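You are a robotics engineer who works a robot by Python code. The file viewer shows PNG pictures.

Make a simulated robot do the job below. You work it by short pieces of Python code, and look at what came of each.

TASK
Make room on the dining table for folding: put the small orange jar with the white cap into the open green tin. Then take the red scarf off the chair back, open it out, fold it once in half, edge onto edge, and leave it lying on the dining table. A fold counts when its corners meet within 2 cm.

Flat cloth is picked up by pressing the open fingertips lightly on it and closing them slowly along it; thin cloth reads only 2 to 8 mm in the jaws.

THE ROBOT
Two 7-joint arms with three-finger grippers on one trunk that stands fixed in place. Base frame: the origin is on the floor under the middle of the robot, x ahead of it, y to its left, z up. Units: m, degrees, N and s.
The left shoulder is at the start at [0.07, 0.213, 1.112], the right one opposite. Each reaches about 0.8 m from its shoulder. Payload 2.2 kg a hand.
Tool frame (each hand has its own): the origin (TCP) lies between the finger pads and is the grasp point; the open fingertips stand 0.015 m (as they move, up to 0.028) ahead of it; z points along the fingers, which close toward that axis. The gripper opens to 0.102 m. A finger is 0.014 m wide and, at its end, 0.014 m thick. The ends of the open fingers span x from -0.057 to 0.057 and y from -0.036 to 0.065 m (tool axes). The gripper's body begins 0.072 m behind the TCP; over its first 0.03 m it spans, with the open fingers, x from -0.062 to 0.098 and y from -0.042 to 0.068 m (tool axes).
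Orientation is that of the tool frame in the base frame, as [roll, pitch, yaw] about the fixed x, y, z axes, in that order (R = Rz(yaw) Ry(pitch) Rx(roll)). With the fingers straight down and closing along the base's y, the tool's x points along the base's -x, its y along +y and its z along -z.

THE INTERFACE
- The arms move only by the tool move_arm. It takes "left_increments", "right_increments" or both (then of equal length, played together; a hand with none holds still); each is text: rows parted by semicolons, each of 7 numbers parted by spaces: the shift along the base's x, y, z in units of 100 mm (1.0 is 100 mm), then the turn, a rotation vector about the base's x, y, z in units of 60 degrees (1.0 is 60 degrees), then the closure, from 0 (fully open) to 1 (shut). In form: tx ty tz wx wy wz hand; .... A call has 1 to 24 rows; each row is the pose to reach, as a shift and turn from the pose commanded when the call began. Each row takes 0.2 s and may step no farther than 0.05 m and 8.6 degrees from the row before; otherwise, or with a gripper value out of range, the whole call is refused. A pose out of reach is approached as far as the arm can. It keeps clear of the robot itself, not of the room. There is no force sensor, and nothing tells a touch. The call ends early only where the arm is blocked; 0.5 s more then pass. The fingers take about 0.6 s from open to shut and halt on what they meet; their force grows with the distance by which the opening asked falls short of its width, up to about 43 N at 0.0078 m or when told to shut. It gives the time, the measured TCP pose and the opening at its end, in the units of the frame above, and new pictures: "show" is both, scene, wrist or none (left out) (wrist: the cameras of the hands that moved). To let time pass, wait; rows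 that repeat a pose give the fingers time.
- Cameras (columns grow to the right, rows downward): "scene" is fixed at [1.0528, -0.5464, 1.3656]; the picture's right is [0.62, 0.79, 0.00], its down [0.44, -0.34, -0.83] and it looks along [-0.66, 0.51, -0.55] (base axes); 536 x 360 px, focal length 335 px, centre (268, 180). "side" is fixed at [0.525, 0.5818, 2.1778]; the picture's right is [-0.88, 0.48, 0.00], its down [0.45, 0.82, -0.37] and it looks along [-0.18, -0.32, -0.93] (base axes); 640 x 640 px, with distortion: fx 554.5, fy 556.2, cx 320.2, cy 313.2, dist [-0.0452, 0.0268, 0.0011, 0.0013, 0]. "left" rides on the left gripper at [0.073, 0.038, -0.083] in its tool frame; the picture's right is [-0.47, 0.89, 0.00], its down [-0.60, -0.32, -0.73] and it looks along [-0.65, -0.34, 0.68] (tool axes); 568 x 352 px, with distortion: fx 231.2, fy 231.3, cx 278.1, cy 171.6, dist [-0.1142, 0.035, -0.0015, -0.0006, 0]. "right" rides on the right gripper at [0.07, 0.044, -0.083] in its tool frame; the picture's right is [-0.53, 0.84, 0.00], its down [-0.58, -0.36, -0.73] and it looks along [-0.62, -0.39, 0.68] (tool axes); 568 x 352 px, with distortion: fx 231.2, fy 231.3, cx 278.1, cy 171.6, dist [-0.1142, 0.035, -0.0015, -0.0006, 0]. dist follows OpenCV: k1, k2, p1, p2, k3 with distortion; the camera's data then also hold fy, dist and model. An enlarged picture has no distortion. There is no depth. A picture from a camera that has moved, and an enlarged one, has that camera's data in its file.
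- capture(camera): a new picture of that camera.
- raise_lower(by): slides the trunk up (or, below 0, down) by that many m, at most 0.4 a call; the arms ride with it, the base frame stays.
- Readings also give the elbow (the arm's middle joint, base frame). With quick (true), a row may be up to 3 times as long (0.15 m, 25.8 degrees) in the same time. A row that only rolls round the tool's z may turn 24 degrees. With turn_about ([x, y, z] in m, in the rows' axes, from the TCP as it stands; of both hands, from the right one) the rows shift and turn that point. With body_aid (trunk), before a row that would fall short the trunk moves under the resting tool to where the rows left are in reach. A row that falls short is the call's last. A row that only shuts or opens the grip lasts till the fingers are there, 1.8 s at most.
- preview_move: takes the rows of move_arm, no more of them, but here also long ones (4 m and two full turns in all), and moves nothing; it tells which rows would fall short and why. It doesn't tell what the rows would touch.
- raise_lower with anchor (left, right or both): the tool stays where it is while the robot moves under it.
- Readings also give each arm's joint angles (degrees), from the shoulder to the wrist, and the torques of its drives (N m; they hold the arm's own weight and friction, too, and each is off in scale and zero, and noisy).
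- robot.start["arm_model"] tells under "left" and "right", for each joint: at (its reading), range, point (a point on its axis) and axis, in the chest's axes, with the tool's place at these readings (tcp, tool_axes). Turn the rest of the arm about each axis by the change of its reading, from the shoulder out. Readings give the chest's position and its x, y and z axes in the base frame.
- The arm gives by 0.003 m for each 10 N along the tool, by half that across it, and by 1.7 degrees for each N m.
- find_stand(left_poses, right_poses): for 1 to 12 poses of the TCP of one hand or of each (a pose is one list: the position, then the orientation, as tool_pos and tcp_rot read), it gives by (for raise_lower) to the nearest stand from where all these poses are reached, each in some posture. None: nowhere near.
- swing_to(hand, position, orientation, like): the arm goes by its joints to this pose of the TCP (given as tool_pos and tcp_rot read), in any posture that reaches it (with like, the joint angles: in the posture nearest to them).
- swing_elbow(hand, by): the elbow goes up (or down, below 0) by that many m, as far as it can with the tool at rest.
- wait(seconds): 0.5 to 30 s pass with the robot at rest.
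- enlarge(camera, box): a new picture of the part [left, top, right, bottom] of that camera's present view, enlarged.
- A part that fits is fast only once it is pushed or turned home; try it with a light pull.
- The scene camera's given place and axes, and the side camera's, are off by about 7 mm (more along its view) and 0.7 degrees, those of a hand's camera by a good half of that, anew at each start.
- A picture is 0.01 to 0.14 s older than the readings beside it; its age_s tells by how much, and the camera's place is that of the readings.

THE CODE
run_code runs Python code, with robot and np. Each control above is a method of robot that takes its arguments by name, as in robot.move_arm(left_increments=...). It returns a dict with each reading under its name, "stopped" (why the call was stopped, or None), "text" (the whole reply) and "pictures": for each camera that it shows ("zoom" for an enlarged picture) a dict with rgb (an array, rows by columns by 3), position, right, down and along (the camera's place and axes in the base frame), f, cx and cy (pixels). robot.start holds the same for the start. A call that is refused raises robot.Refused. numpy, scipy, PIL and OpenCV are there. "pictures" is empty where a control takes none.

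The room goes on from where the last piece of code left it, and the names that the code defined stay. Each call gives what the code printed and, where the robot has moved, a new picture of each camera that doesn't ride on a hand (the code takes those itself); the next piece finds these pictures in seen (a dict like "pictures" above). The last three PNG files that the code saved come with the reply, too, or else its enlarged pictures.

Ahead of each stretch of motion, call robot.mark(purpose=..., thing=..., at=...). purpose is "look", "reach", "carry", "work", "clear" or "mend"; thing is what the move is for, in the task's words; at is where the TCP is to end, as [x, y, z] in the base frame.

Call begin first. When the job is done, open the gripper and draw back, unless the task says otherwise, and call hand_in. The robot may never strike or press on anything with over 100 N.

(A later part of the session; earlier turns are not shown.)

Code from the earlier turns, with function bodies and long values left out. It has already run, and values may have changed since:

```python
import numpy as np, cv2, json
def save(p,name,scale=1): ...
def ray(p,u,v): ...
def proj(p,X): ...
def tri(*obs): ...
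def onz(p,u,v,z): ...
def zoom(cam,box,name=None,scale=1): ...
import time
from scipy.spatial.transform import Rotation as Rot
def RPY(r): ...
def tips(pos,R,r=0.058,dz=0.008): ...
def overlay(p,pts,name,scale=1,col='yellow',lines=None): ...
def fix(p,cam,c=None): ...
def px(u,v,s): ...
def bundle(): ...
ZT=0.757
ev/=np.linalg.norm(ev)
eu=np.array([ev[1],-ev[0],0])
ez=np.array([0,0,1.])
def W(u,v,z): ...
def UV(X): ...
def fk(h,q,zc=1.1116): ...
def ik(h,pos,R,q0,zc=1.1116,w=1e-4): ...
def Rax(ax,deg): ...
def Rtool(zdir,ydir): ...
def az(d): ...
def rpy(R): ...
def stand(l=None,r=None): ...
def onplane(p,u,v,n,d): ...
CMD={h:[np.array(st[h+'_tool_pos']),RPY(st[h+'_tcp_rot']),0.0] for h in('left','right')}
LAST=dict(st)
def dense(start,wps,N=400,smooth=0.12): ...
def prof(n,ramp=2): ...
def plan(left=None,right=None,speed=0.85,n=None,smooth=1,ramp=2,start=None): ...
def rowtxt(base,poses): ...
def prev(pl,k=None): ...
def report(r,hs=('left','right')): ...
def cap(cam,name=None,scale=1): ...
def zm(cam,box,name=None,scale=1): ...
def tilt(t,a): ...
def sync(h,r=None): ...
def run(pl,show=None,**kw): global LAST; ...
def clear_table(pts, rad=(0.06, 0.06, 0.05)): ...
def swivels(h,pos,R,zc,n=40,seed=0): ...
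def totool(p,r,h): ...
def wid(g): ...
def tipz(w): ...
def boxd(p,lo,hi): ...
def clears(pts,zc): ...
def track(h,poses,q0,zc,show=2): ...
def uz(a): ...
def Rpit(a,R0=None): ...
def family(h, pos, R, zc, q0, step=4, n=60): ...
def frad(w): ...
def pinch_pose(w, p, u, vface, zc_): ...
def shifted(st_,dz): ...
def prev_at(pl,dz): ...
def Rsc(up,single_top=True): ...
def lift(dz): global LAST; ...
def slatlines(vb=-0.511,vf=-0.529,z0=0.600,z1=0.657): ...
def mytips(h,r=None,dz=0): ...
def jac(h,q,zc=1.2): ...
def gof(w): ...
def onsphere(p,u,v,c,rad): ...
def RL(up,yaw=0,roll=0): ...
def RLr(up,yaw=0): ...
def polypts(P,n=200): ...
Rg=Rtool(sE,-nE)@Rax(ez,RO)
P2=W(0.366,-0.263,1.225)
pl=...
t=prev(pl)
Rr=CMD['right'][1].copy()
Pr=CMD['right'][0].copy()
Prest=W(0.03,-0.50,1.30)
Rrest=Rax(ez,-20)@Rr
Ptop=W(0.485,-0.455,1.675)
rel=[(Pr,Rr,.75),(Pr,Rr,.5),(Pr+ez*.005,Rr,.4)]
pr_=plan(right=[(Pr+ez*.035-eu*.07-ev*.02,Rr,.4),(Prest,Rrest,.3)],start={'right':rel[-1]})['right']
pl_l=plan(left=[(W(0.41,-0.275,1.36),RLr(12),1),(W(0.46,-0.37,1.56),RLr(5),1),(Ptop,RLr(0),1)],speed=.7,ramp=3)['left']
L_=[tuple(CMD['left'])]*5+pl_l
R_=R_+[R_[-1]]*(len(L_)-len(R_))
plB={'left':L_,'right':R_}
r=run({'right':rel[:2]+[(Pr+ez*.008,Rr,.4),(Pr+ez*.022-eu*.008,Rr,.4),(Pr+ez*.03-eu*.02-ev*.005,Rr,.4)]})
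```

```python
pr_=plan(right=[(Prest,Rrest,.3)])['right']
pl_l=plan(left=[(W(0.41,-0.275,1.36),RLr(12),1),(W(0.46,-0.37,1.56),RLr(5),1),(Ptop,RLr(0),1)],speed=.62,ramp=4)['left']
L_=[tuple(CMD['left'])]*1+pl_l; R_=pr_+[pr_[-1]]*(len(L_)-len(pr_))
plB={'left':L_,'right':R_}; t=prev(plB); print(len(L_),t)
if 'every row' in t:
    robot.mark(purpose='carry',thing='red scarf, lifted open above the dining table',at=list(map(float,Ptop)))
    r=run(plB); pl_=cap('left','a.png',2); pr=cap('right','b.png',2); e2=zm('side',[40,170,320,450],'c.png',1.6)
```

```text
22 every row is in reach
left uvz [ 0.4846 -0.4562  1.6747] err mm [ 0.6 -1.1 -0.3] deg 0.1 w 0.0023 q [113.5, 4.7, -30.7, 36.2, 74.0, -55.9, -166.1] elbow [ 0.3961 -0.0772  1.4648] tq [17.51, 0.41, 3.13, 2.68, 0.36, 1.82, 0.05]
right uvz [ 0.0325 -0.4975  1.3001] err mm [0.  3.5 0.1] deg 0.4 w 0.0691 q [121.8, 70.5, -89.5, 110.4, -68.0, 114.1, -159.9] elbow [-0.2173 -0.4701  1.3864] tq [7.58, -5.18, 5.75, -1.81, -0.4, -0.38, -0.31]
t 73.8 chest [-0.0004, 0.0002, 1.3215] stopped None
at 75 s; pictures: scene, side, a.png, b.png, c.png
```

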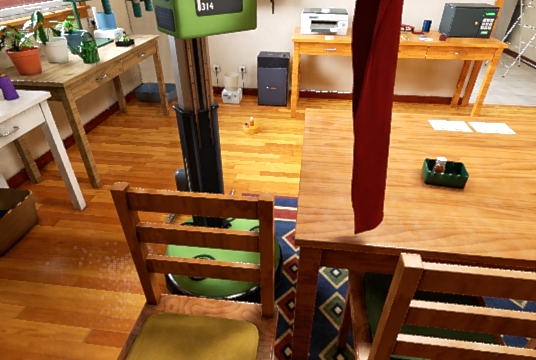

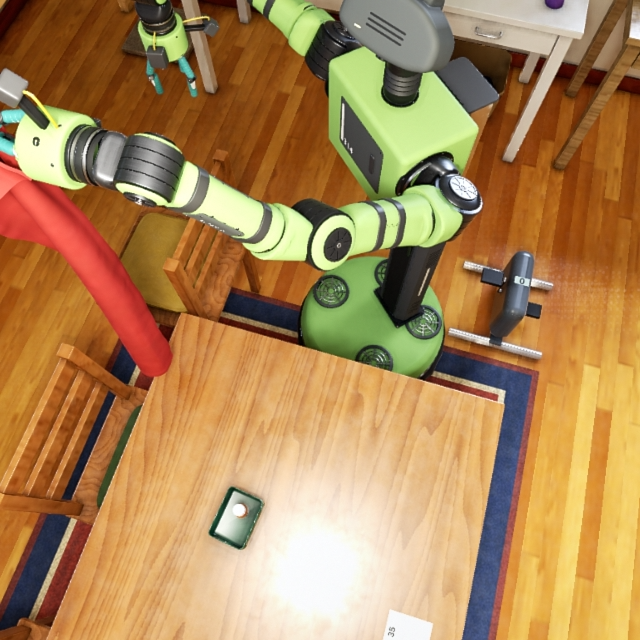

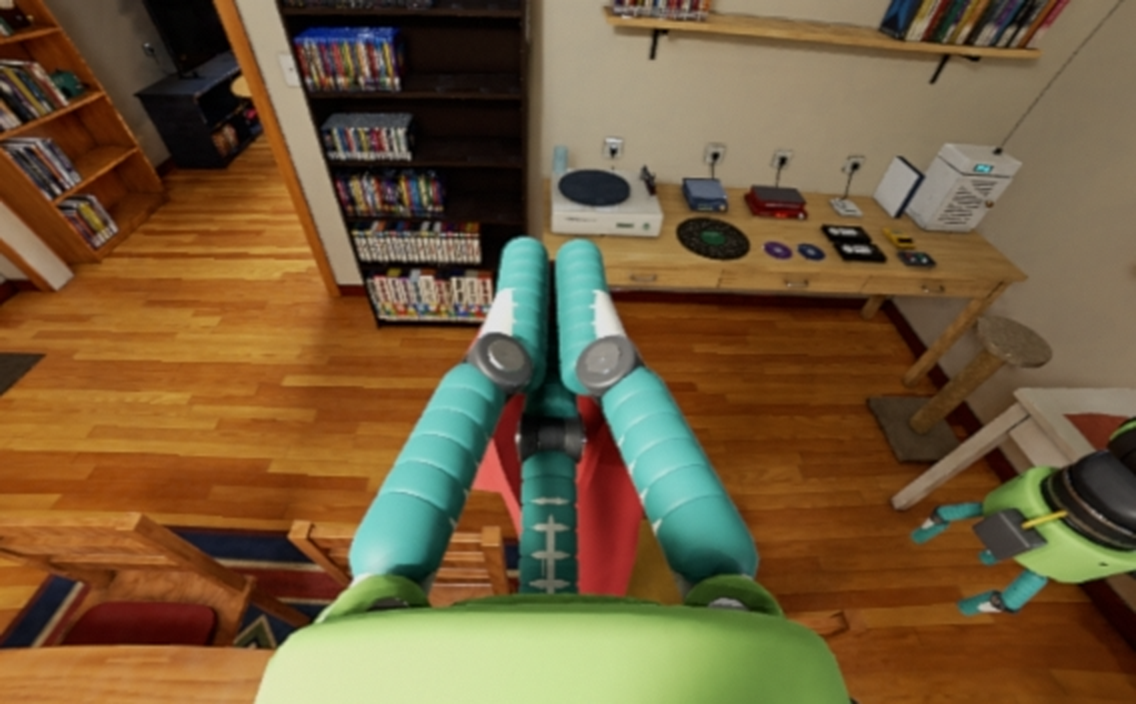

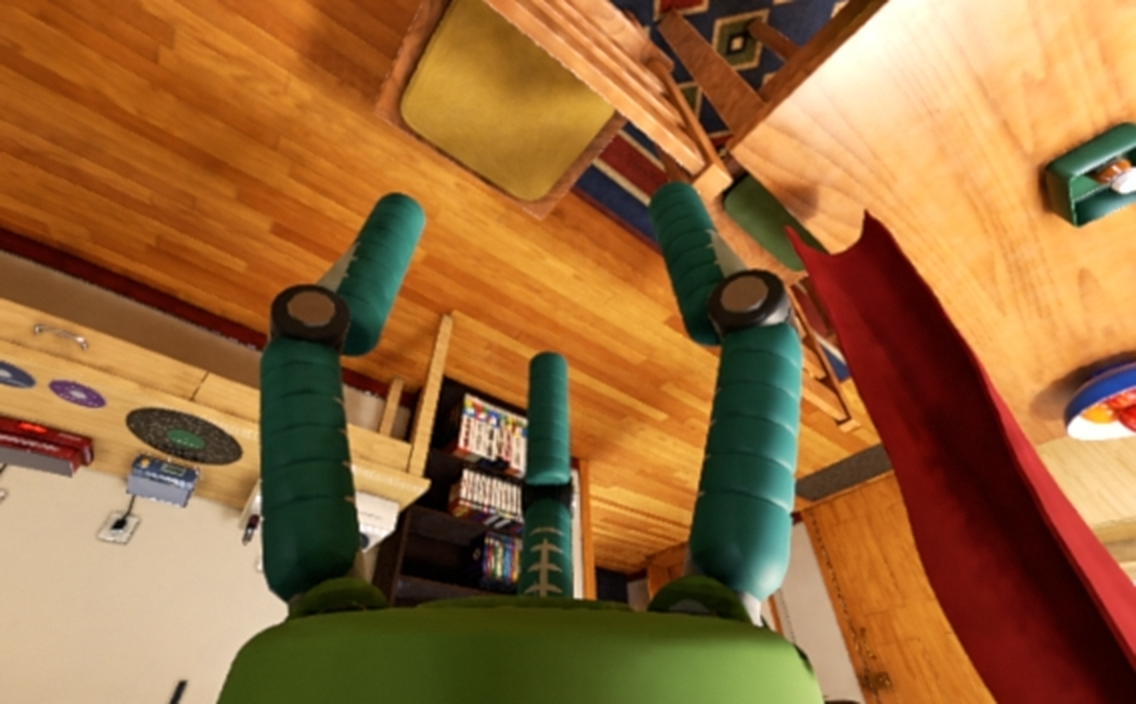

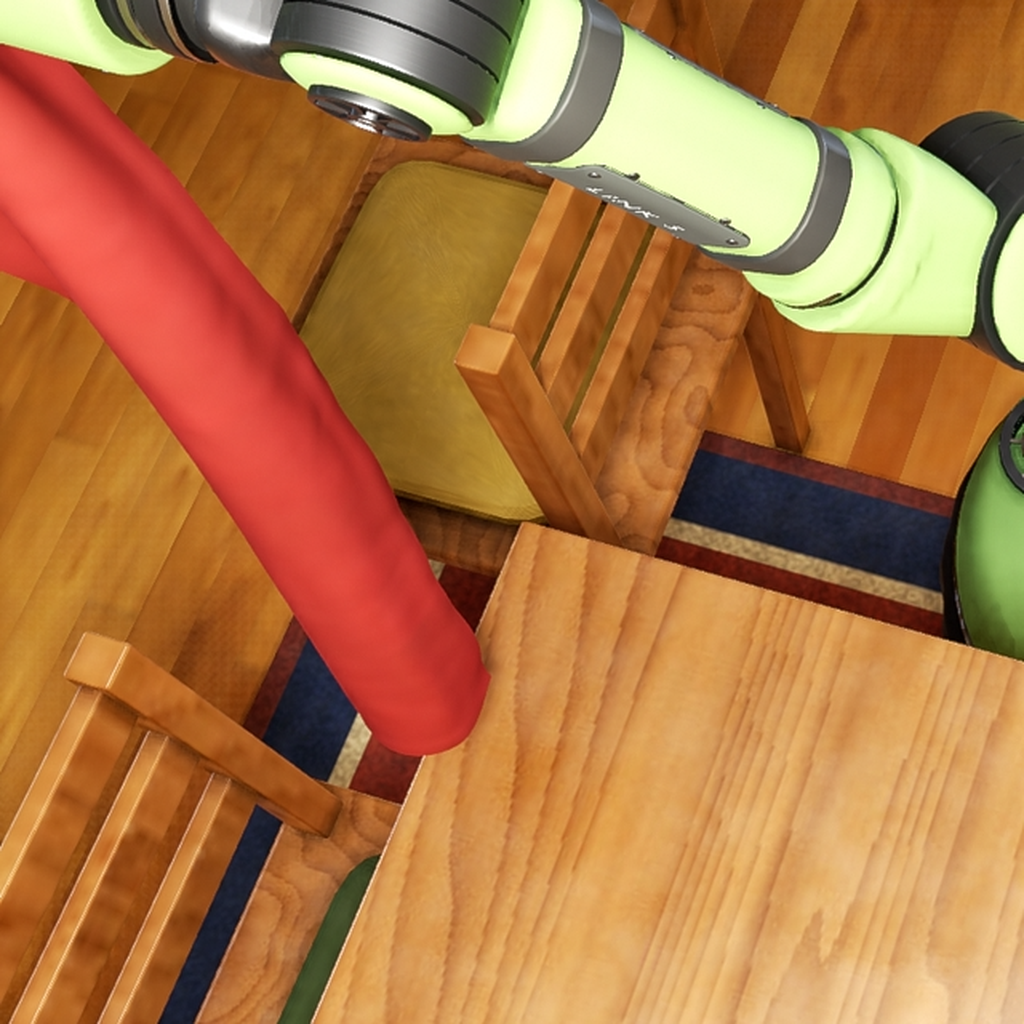

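```python
LAST=robot.wait(seconds=2)
k4=zm('scene',[290,0,470,260],'a.png',2); pr=cap('right'); k5=zm('right',[340,80,568,352],'b.png',2); e2=zm('side',[0,110,280,390],'c.png',1.6)
```

```text
at 82 s; pictures: scene, side, a.png, b.png, c.png
```

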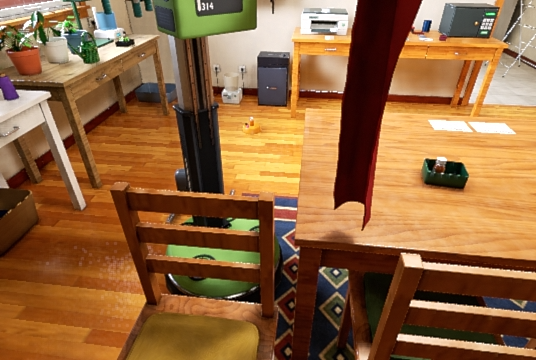

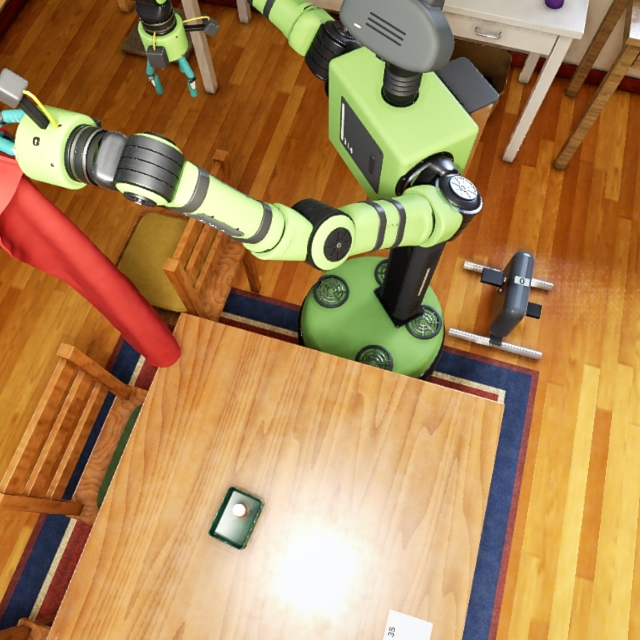

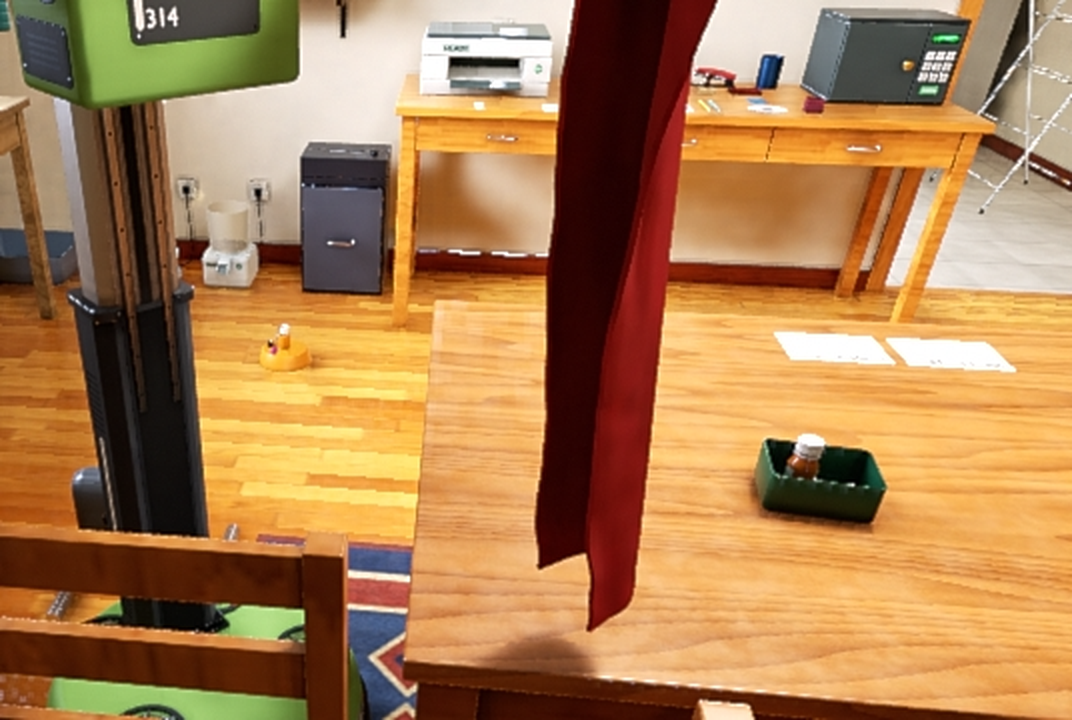

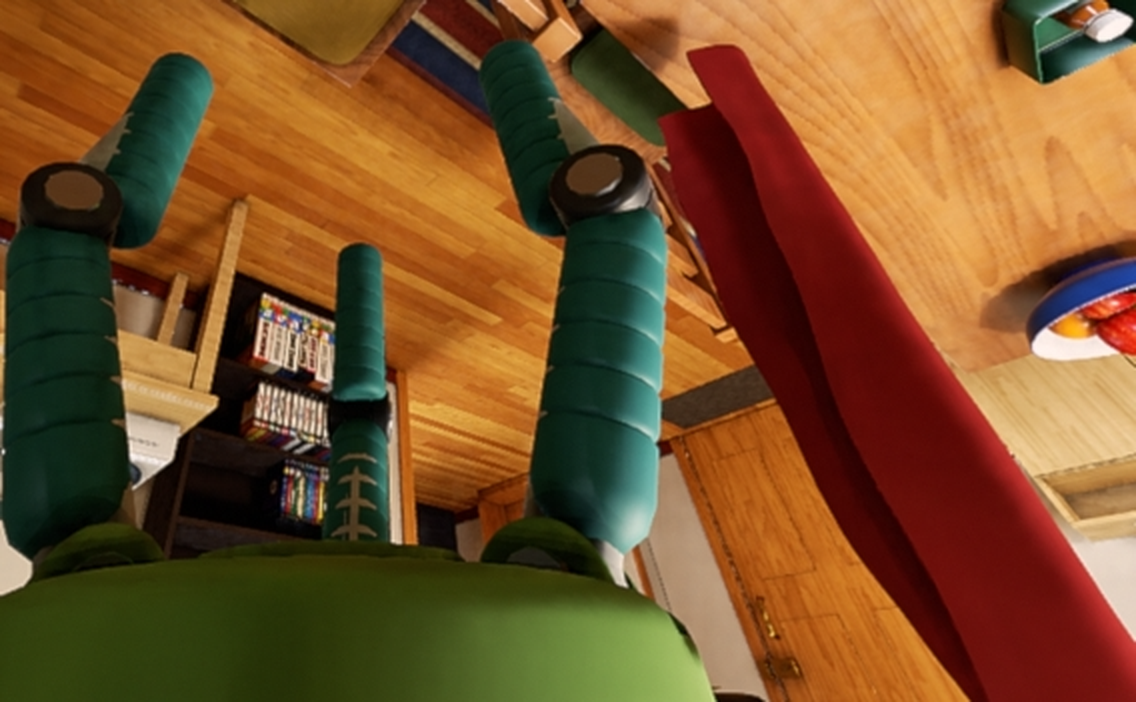

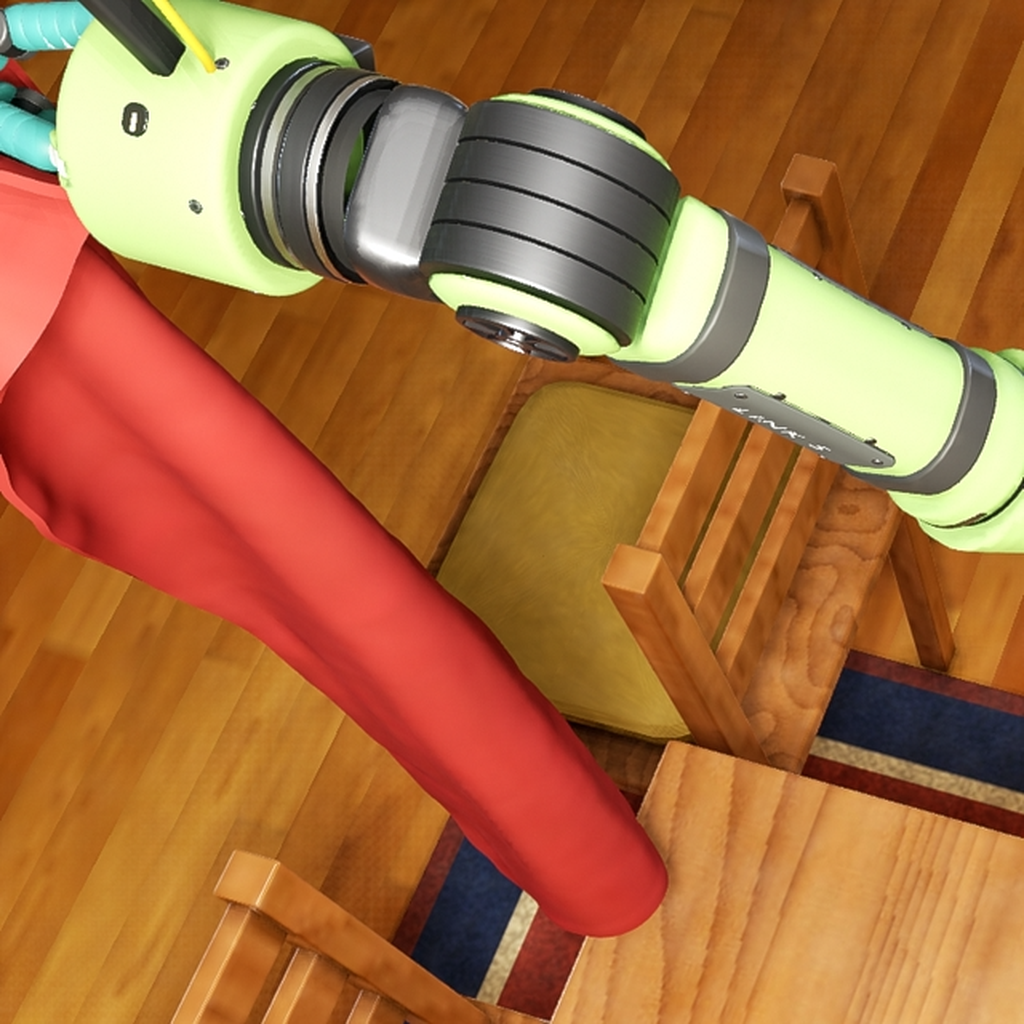

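```python
U0=0.485
wps=[(W(U0,-0.385,1.61),RLr(-6),1),(W(U0,-0.15,1.39),RLr(-35),1),(W(U0,0.05,1.19),RLr(-58),1),(W(U0,0.25,0.99),RLr(-76),1),(W(U0,0.42,0.82),RLr(-85),1)]
plC=plan(left=wps,speed=.72,ramp=2); print(len(plC['left']),prev(plC))
q=track('left',plC['left'],LAST['left_joint angles'],1.32,show=3)
```

```text
36 left hand would fall short: row 14, 15, 16, 17, 18, 19, 20, 21, 22, 23, 24 (row 14: joint 6, 7 at its end (1 is at the shoulder); short by 0.013 m and 1.0 degrees; another posture of the arm reaches the last pose; with body_aid the robot looks for a place from which the rows are in reach)
1 [ 0.485 -0.446  1.667] [ 111.    7.  -31.   42.   73.  -58. -163.] e 0.0 elb [ 0.408 -0.074  1.452] {'chair': 0.644, 'table': 0.533, 'chest': 0.072}
4 [ 0.485 -0.376  1.602] [  99.   22.  -32.   74.   73.  -69. -148.] e 0.0 elb [ 0.468 -0.023  1.387] {'chair': 0.641, 'table': 0.533, 'chest': 0.109}
7 [ 0.485 -0.297  1.528] [  90.   36.  -28.   94.   80.  -79. -142.] e 0.0 elb [0.496 0.041 1.344] {'chair': 0.661, 'table': 0.52, 'chest': 0.136}
10 [ 0.485 -0.218  1.454] [  80.   50.  -23.  108.   91.  -86. -140.] e 0.0 elb [0.503 0.116 1.31 ] {'chair': 0.682, 'table': 0.493, 'chest': 0.159}
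13 [ 0.485 -0.14   1.38 ] [  63.   66.  -13.  118.  102.  -87. -145.] e 0.0 elb [0.483 0.205 1.286] {'chair': 0.684, 'table': 0.469, 'chest': 0.182}
16 [ 0.485 -0.063  1.304] [  26.   66.   23.  126.  104.  -98. -152.] e 0.0 elb [0.449 0.248 1.228] {'chair': 0.684, 'table': 0.411, 'chest': 0.185}
19 [0.485 0.013 1.227] [   3.   55.   46.  130.  100. -114. -163.] e 0.0 elb [0.402 0.265 1.164] {'chair': 0.684, 'table': 0.346, 'chest': 0.174}
22 [0.485 0.089 1.151] [ -21.   50.   60.  132.   94. -115. -172.] e 0.0235 elb [0.34  0.311 1.15 ] {'chair': 0.684, 'table': 0.334, 'chest': 0.167}
25 [0.485 0.166 1.074] [ -66.   53.   70.  136.   83.  -88. -172.] e 0.0661 elb [0.282 0.384 1.247] {'chair': 0.684, 'table': 0.435, 'chest': 0.174}
28 [0.485 0.242 0.998] [ -66.   51.   54.  130.   63.  -85. -172.] e 0.0959 elb [0.269 0.384 1.234] {'chair': 0.684, 'table': 0.4, 'chest': 0.168}
31 [0.485 0.318 0.922] [ -66.   53.   34.  114.   46.  -68. -172.] e 0.1155 elb [0.276 0.381 1.23 ] {'chair': 0.684, 'table': 0.292, 'chest': 0.17}
34 [0.485 0.395 0.845] [ -66.   96.  -37.   73.   38.   29. -135.] e 0.0 elb [0.429 0.3   1.305] {'chair': 0.684, 'table': 0.251, 'chest': 0.197}
36 [0.485 0.42  0.82 ] [ -53.   85.  -37.   62.    8.   29. -116.] e 0.0 elb [0.394 0.33  1.274] {'chair': 0.684, 'table': 0.229, 'chest': 0.196}
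at 84 s; pictures: scene, side
```

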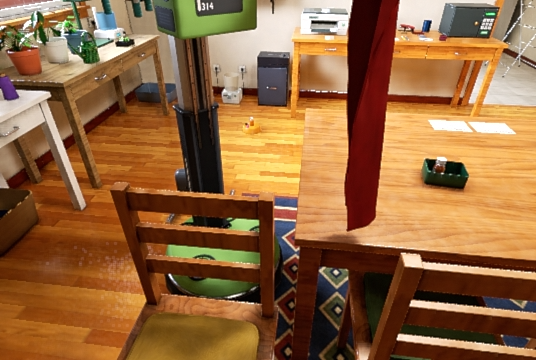

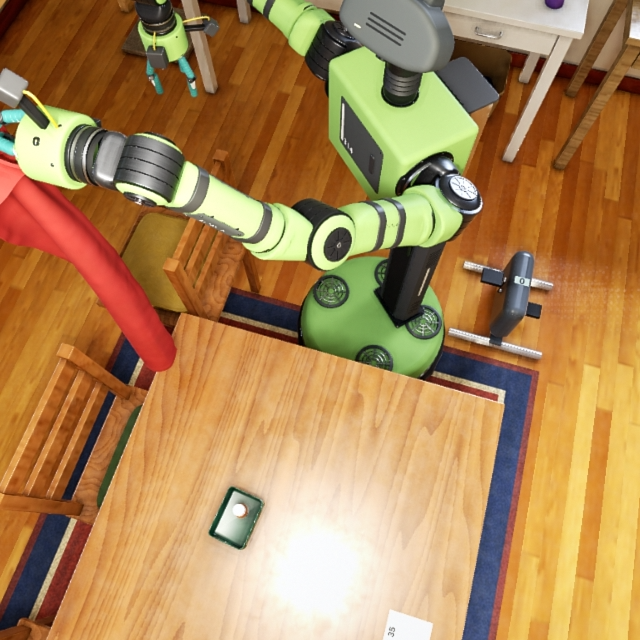

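```python
import itertools
def layout(up1,yaw1,yaw2,up2,U0=0.485):
    return [(W(U0,-0.40,1.625),RLr(up1*.6,yaw1*.5),1),(W(U0,-0.32,1.55),RLr(up1,yaw1),1),(W(U0,-0.22,1.455),RLr(up2,yaw2),1),
            (W(U0,-0.09,1.33),RLr(-45,yaw2*.5),1),(W(U0,0.05,1.19),RLr(-78),1),(W(U0,0.25,0.99),RLr(-88),1),(W(U0,0.42,0.82),RLr(-88),1)]
t0=time.time(); ok=[]
for up1,yaw1,yaw2,up2 in itertools.product((20,30,40,50),(0,-10),(-10,-20,-30),(0,)):
    p_=plan(left=layout(up1,yaw1,yaw2,up2),speed=.75); t=prev(p_)
    print(up1,yaw1,yaw2,up2,len(p_['left']),t[:34] if 'every' in t else t[t.find('(row'):][:70])
print(time.time()-t0)
```

```text
20 0 -10 0 37 every row is in reach
20 0 -20 0 38 every row is in reach
20 0 -30 0 40 every row is in reach
20 -10 -10 0 37 (row 16: joint 6, 7 at its end (1 is at the shoulder); short by 0.01 m
20 -10 -20 0 38 (row 16: joint 6, 7 at its end (1 is at the shoulder); short by 0.019 
20 -10 -30 0 39 (row 16: joint 6, 7 at its end (1 is at the shoulder); short by 0.02 m
30 0 -10 0 39 every row is in reach
30 0 -20 0 40 every row is in reach
30 0 -30 0 42 every row is in reach
30 -10 -10 0 39 (row 16: joint 6, 7 at its end (1 is at the shoulder); short by 0.013 
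30 -10 -20 0 40 (row 17: joint 6, 7 at its end (1 is at the shoulder); short by 0.054 
30 -10 -30 0 41 (row 17: joint 6, 7 at its end (1 is at the shoulder); short by 0.056 
40 0 -10 0 42 every row is in reach
40 0 -20 0 43 every row is in reach
40 0 -30 0 44 every row is in reach
40 -10 -10 0 42 (row 5: joint 7 at its end (1 is at the shoulder); short by 0.035 m an
40 -10 -20 0 42 (row 5: joint 7 at its end (1 is at the shoulder); short by 0.036 m an
40 -10 -30 0 43 (row 5: joint 7 at its end (1 is at the shoulder); short by 0.036 m an
50 0 -10 0 45 every row is in reach
50 0 -20 0 45 every row is in reach
50 0 -30 0 46 every row is in reach
50 -10 -10 0 45 (row 5: joint 7 at its end (1 is at the shoulder); short by 0.069 m an
50 -10 -20 0 45 (row 5: joint 7 at its end (1 is at the shoulder); short by 0.07 m and
50 -10 -30 0 46 (row 5: joint 7 at its end (1 is at the shoulder); short by 0.069 m an
18.729548931121826
at 84 s; pictures: scene, side
```

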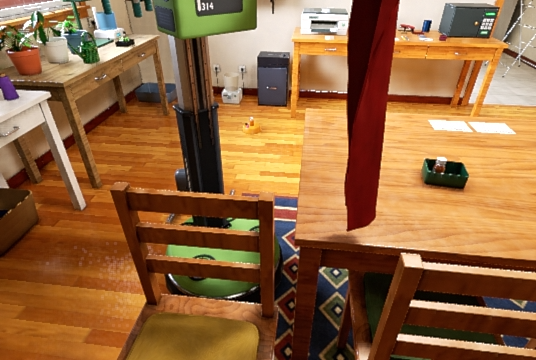

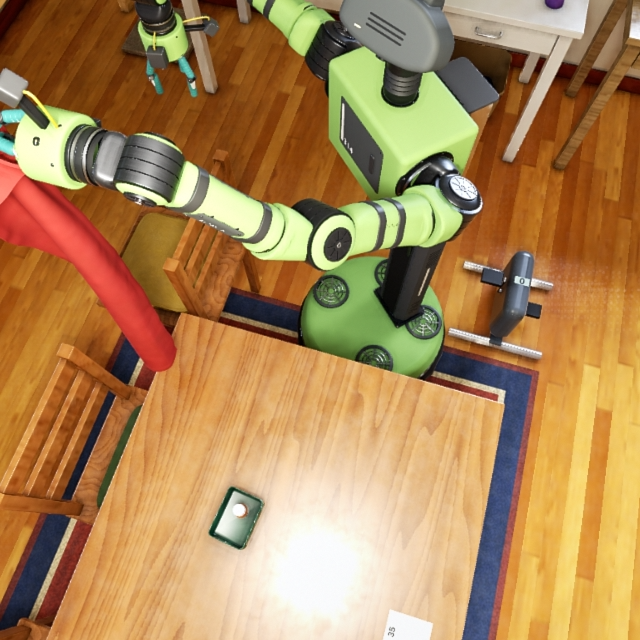

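```python
for prm in((20,0,-10,0),(20,0,-20,0),(30,0,-20,0),(30,5,-15,0),(25,5,-15,5),(35,5,-20,5)):
    p_=plan(left=layout(*prm),speed=.75)['left']
    ext=[(W(U0,0.42,1.0),RLr(-88),1),(W(U0,0.1,1.17),RLr(-90),1),(W(U0,-0.1,1.0),RLr(-90),1),(W(U0,-0.27,0.82),RLr(-90),1)]
    t=prev({'left':p_[1::2][:19]+[p_[-1]]+ext}); 
    t2=prev({'left':p_[:24]})
    print(prm,len(p_),t[:34] if 'every' in t else t[t.find('(row'):][:90],'|',t2[:60])
q=track('left',plan(left=layout(30,5,-15,0),speed=.75)['left'],LAST['left_joint angles'],1.32,show=2)
```

```text
(20, 0, -10, 0) 37 every row is in reach | every row is in reach
(20, 0, -20, 0) 38 every row is in reach | every row is in reach
(30, 0, -20, 0) 40 every row is in reach | every row is in reach
(30, 5, -15, 0) 40 every row is in reach | every row is in reach
(25, 5, -15, 5) 39 every row is in reach | every row is in reach
(35, 5, -20, 5) 42 every row is in reach | every row is in reach
1 [ 0.485 -0.45   1.67 ] [ 110.    7.  -31.   44.   72.  -55. -162.] e 0.0 elb [ 0.411 -0.076  1.445] {'chair': 0.638, 'table': 0.533, 'chest': 0.073}
3 [ 0.485 -0.418  1.642] [  93.   15.  -29.   73.   63.  -47. -148.] e 0.0 elb [ 0.454 -0.058  1.362] {'chair': 0.598, 'table': 0.528, 'chest': 0.098}
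5 [ 0.485 -0.368  1.595] [  75.   21.  -22.   96.   53.  -40. -140.] e 0.0 elb [ 0.47  -0.028  1.272] {'chair': 0.564, 'table': 0.455, 'chest': 0.109}
7 [ 0.485 -0.315  1.545] [  59.   26.  -16.  111.   50.  -34. -139.] e 0.0 elb [0.466 0.016 1.203] {'chair': 0.561, 'table': 0.386, 'chest': 0.115}
9 [ 0.485 -0.277  1.509] [  56.   39.  -13.  114.   76.  -40. -150.] e 0.0 elb [0.482 0.08  1.21 ] {'chair': 0.622, 'table': 0.393, 'chest': 0.139}
11 [ 0.485 -0.244  1.478] [  54.   45.   -8.  112.   96.  -52. -160.] e 0.0 elb [0.484 0.113 1.216] {'chair': 0.651, 'table': 0.399, 'chest': 0.15}
13 [ 0.485 -0.209  1.445] [  53.   51.   -5.  110.  106.  -64. -164.] e 0.0 elb [0.485 0.144 1.227] {'chair': 0.673, 'table': 0.41, 'chest': 0.16}
15 [ 0.485 -0.175  1.412] [  52.   59.   -4.  112.  108.  -73. -161.] e 0.0 elb [0.482 0.183 1.246] {'chair': 0.684, 'table': 0.429, 'chest': 0.173}
17 [ 0.485 -0.14   1.378] [  52.   66.   -5.  115.  110.  -81. -159.] e 0.0 elb [0.476 0.215 1.265] {'chair': 0.684, 'table': 0.448, 'chest': 0.183}
19 [ 0.485 -0.101  1.34 ] [  48.   73.   -4.  117.  112.  -87. -159.] e 0.0 elb [0.463 0.247 1.282] {'chair': 0.684, 'table': 0.465, 'chest': 0.19}
21 [ 0.485 -0.054  1.294] [  31.   77.   10.  121.  110.  -96. -158.] e 0.0 elb [0.449 0.27  1.279] {'chair': 0.684, 'table': 0.462, 'chest': 0.194}
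23 [ 4.850e-01 -1.000e-03  1.242e+00] [  15.   69.   27.  126.  103. -112. -157.] e 0.0 elb [0.437 0.27  1.235] {'chair': 0.684, 'table': 0.418, 'chest': 0.189}
25 [0.485 0.051 1.189] [ -12.   69.   44.  131.   97. -115. -162.] e 0.0 elb [0.406 0.305 1.23 ] {'chair': 0.684, 'table': 0.413, 'chest': 0.191}
27 [0.485 0.104 1.136] [ -40.   63.   62.  133.   90. -110. -172.] e 0.0071 elb [0.352 0.345 1.222] {'chair': 0.684, 'table': 0.405, 'chest': 0.185}
29 [0.485 0.157 1.083] [ -66.   61.   70.  135.   82.  -96. -172.] e 0.034 elb [0.317 0.375 1.26 ] {'chair': 0.684, 'table': 0.445, 'chest': 0.183}
31 [0.485 0.209 1.031] [ -66.   57.   58.  133.   68.  -94. -172.] e 0.0587 elb [0.298 0.379 1.248] {'chair': 0.684, 'table': 0.432, 'chest': 0.178}
33 [0.485 0.262 0.978] [ -66.   55.   46.  126.   56.  -87. -172.] e 0.08 elb [0.289 0.38  1.239] {'chair': 0.684, 'table': 0.37, 'chest': 0.175}
35 [0.485 0.315 0.925] [ -66.   56.   33.  114.   46.  -74. -172.] e 0.0967 elb [0.291 0.378 1.236] {'chair': 0.684, 'table': 0.296, 'chest': 0.175}
37 [0.485 0.367 0.873] [ -59.  108.  -48.   88.   57.   23. -148.] e 0.0 elb [0.457 0.26  1.34 ] {'chair': 0.684, 'table': 0.279, 'chest': 0.193}
39 [0.485 0.411 0.829] [ -61.   90.  -34.   70.   16.   23. -120.] e 0.0 elb [0.412 0.316 1.292] {'chair': 0.684, 'table': 0.236, 'chest': 0.197}
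40 [0.485 0.42  0.82 ] [ -55.   86.  -35.   66.    5.   24. -113.] e 0.0 elb [0.4   0.326 1.28 ] {'chair': 0.684, 'table': 0.228, 'chest': 0.196}
at 84 s; pictures: scene, side
```

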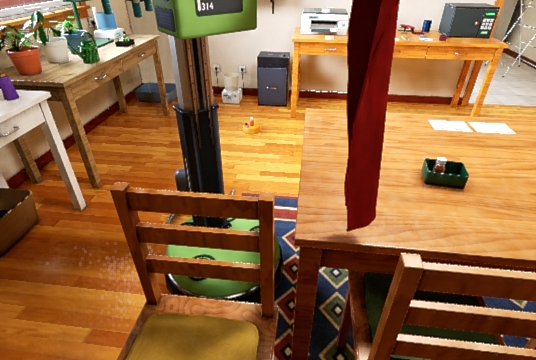

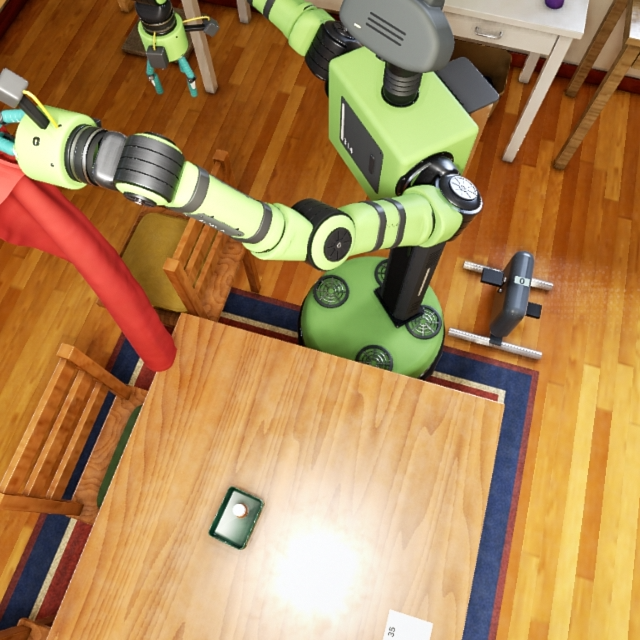

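```python
plC=plan(left=layout(20,0,-10,0),speed=.75)['left']
robot.mark(purpose='work',thing='red scarf, open it out on the dining table',at=list(map(float,plC[-1][0])))
r=run({'left':plC[:20]})
k4=zm('scene',[270,60,490,290],'a.png',2); pr=cap('right'); k5=zm('right',[340,60,568,300],'b.png',2); e2=zm('side',[110,230,380,500],'c.png',1.6)
```

```text
left uvz [ 0.4836 -0.007   1.2424] err mm [ 1.2 -3.2 -1.7] deg 0.2 w 0.0023 q [8.7, 72.4, 29.6, 127.4, 103.9, -107.2, -157.0] elbow [0.4299 0.2839 1.2543] tq [6.74, 9.99, 5.23, -1.34, 0.02, 0.76, 0.1]
t 88.3 chest [-0.0002, 0.0002, 1.3235] stopped None
at 89 s; pictures: scene, side, a.png, b.png, c.png
```

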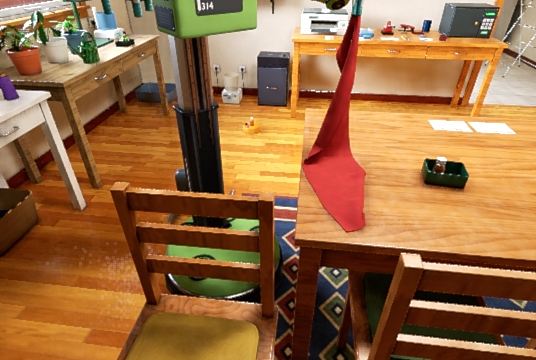

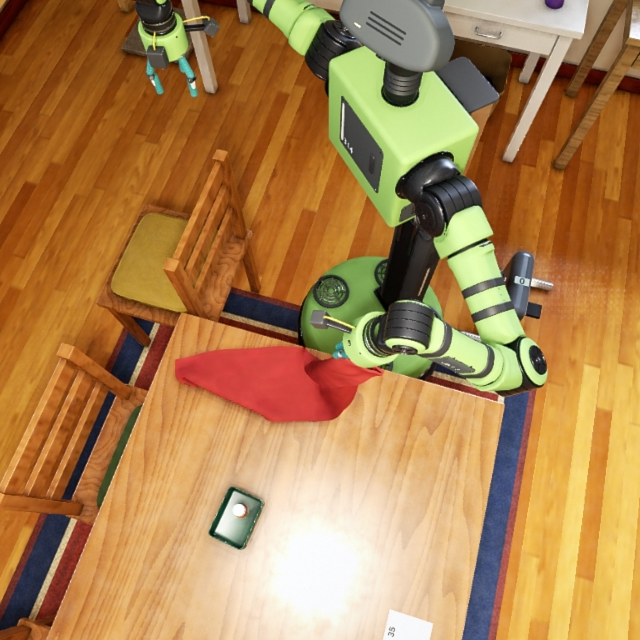

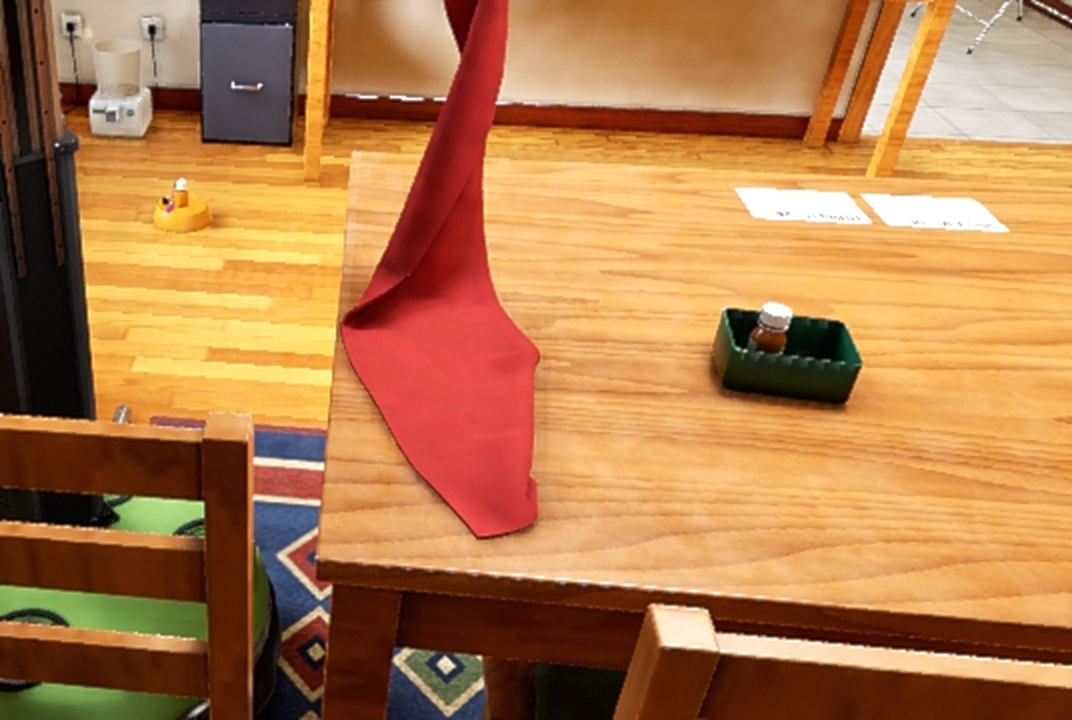

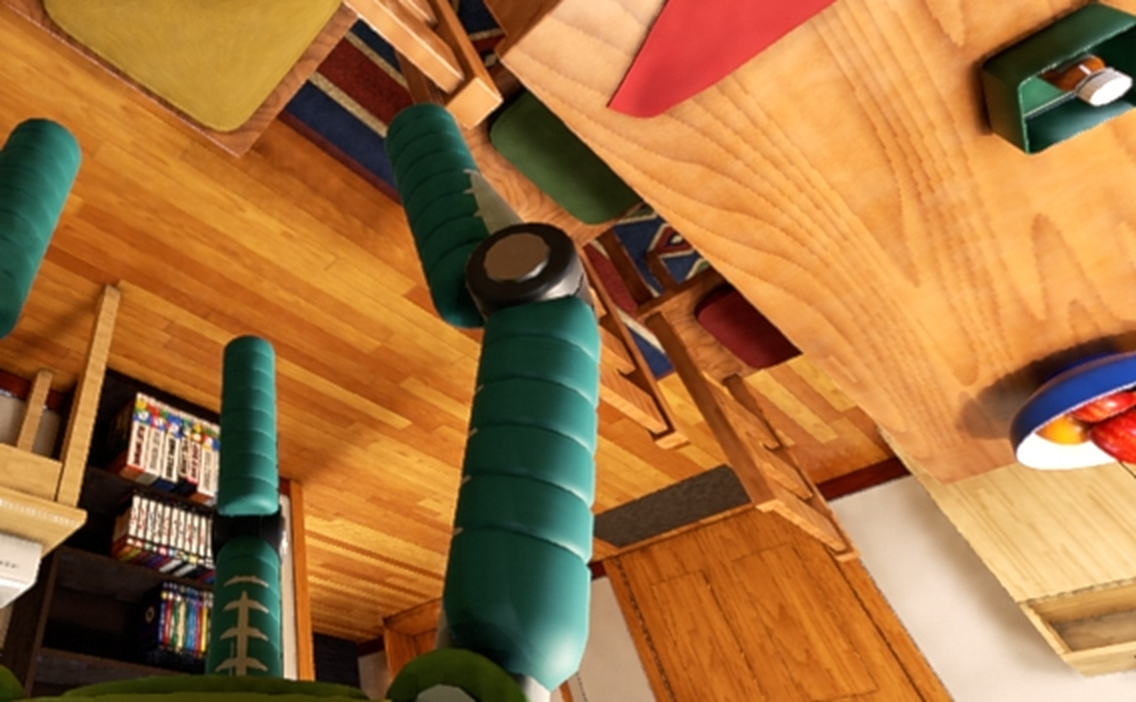

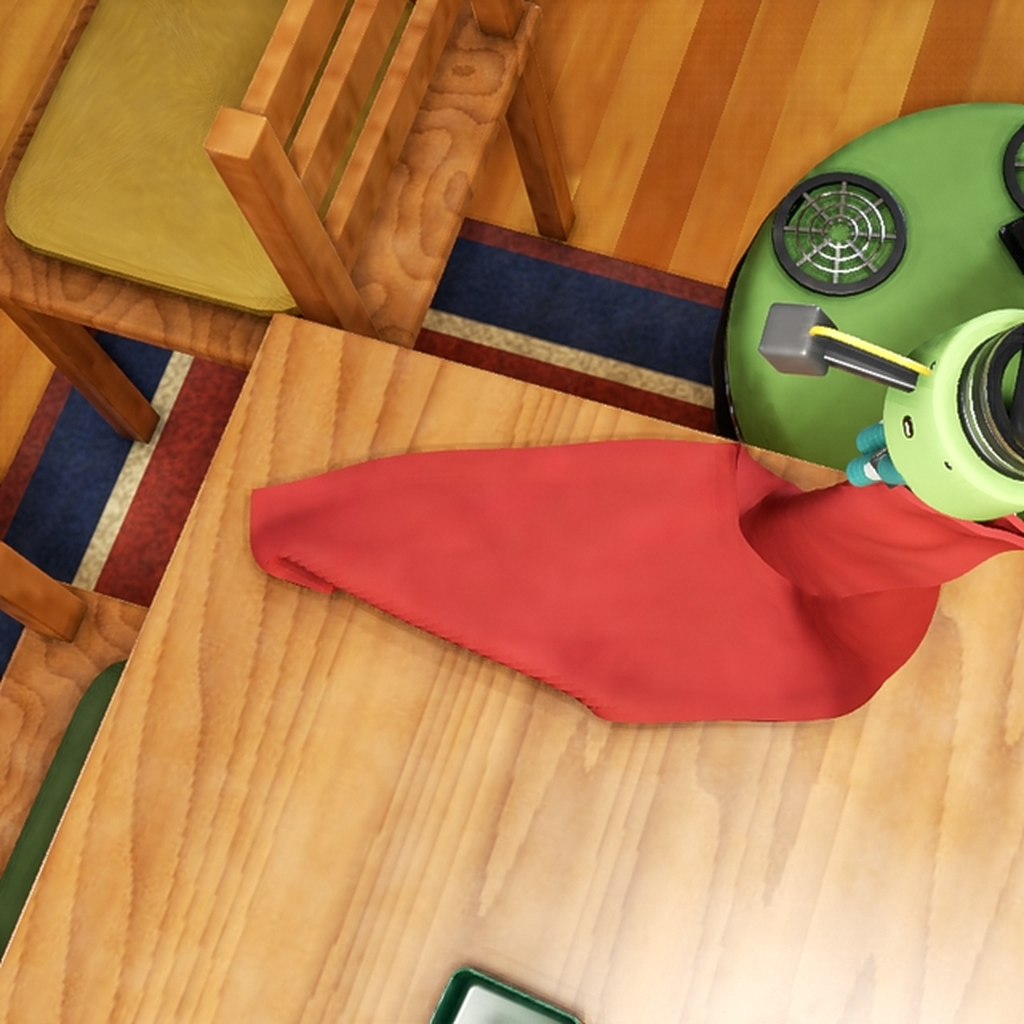

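```python
k4=zm('scene',[270,0,430,130],'a.png',2); pl_=cap('left','b.png',2); k5=zm('scene',[305,170,395,240],'c.png',2)
def topview(cam,p,u0=0.30,u1=0.70,v0=-0.56,v1=0.46,z=ZT+0.003,s=1000):
    vs=np.arange(v0,v1,1/s); us=np.arange(u0,u1,1/s); V,U=np.meshgrid(vs,us)
    X=U[...,None]*eu+V[...,None]*ev+z*ez; m=proj(p,X.reshape(-1,3)).reshape(len(us),len(vs),2).astype(np.float32)
    im=cv2.remap(p['rgb'],m[...,0],m[...,1],cv2.INTER_CUBIC); return im
```

```text
at 91 s; pictures: a.png, b.png, c.png
```

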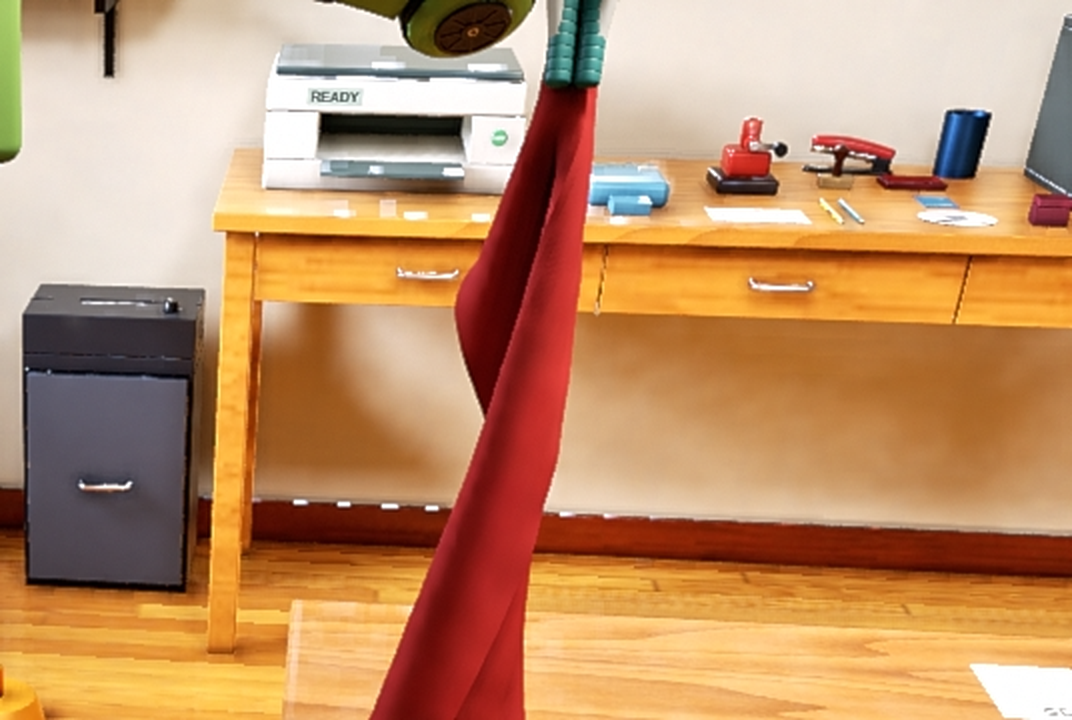

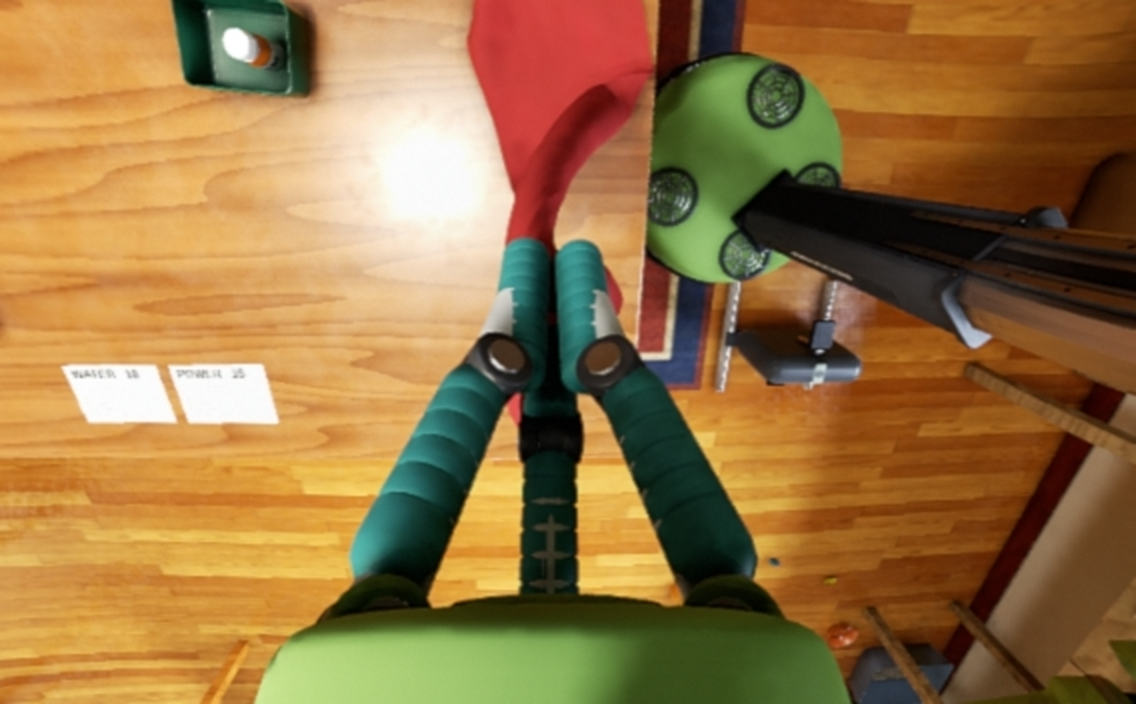

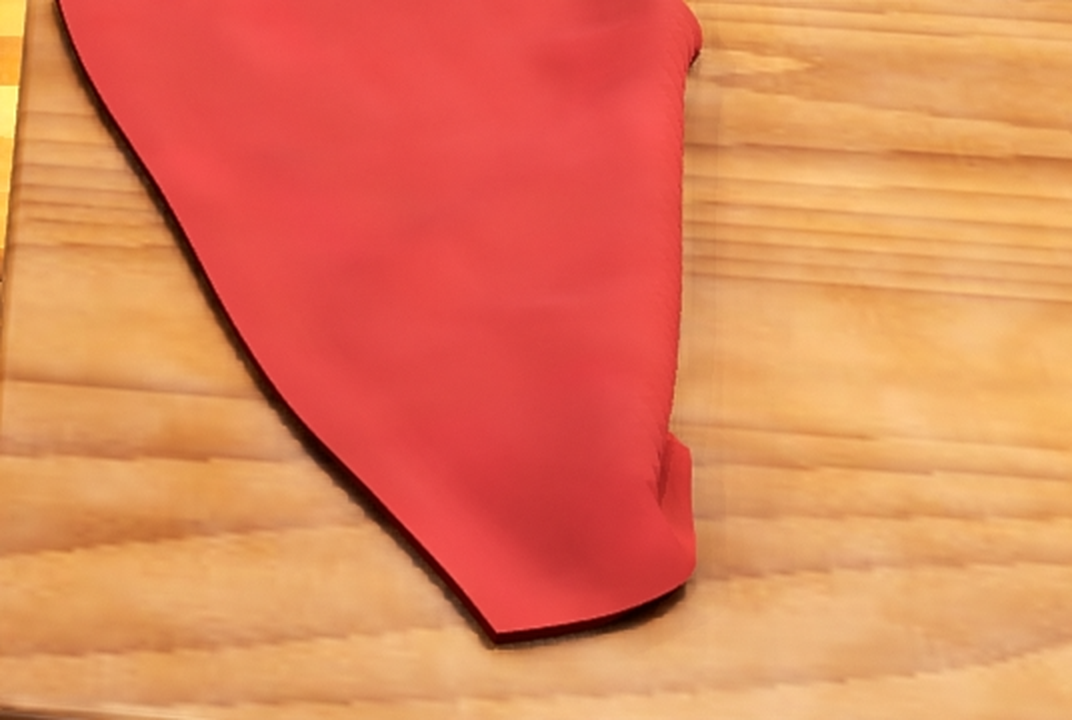

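```python
k4=zm('scene',[285,10,395,180],'a.png',2); k6=zm('side',[290,325,395,430],'b.png',1.6); pr=cap('right','c.png',2)
```

```text
at 91 s; pictures: a.png, b.png, c.png
```

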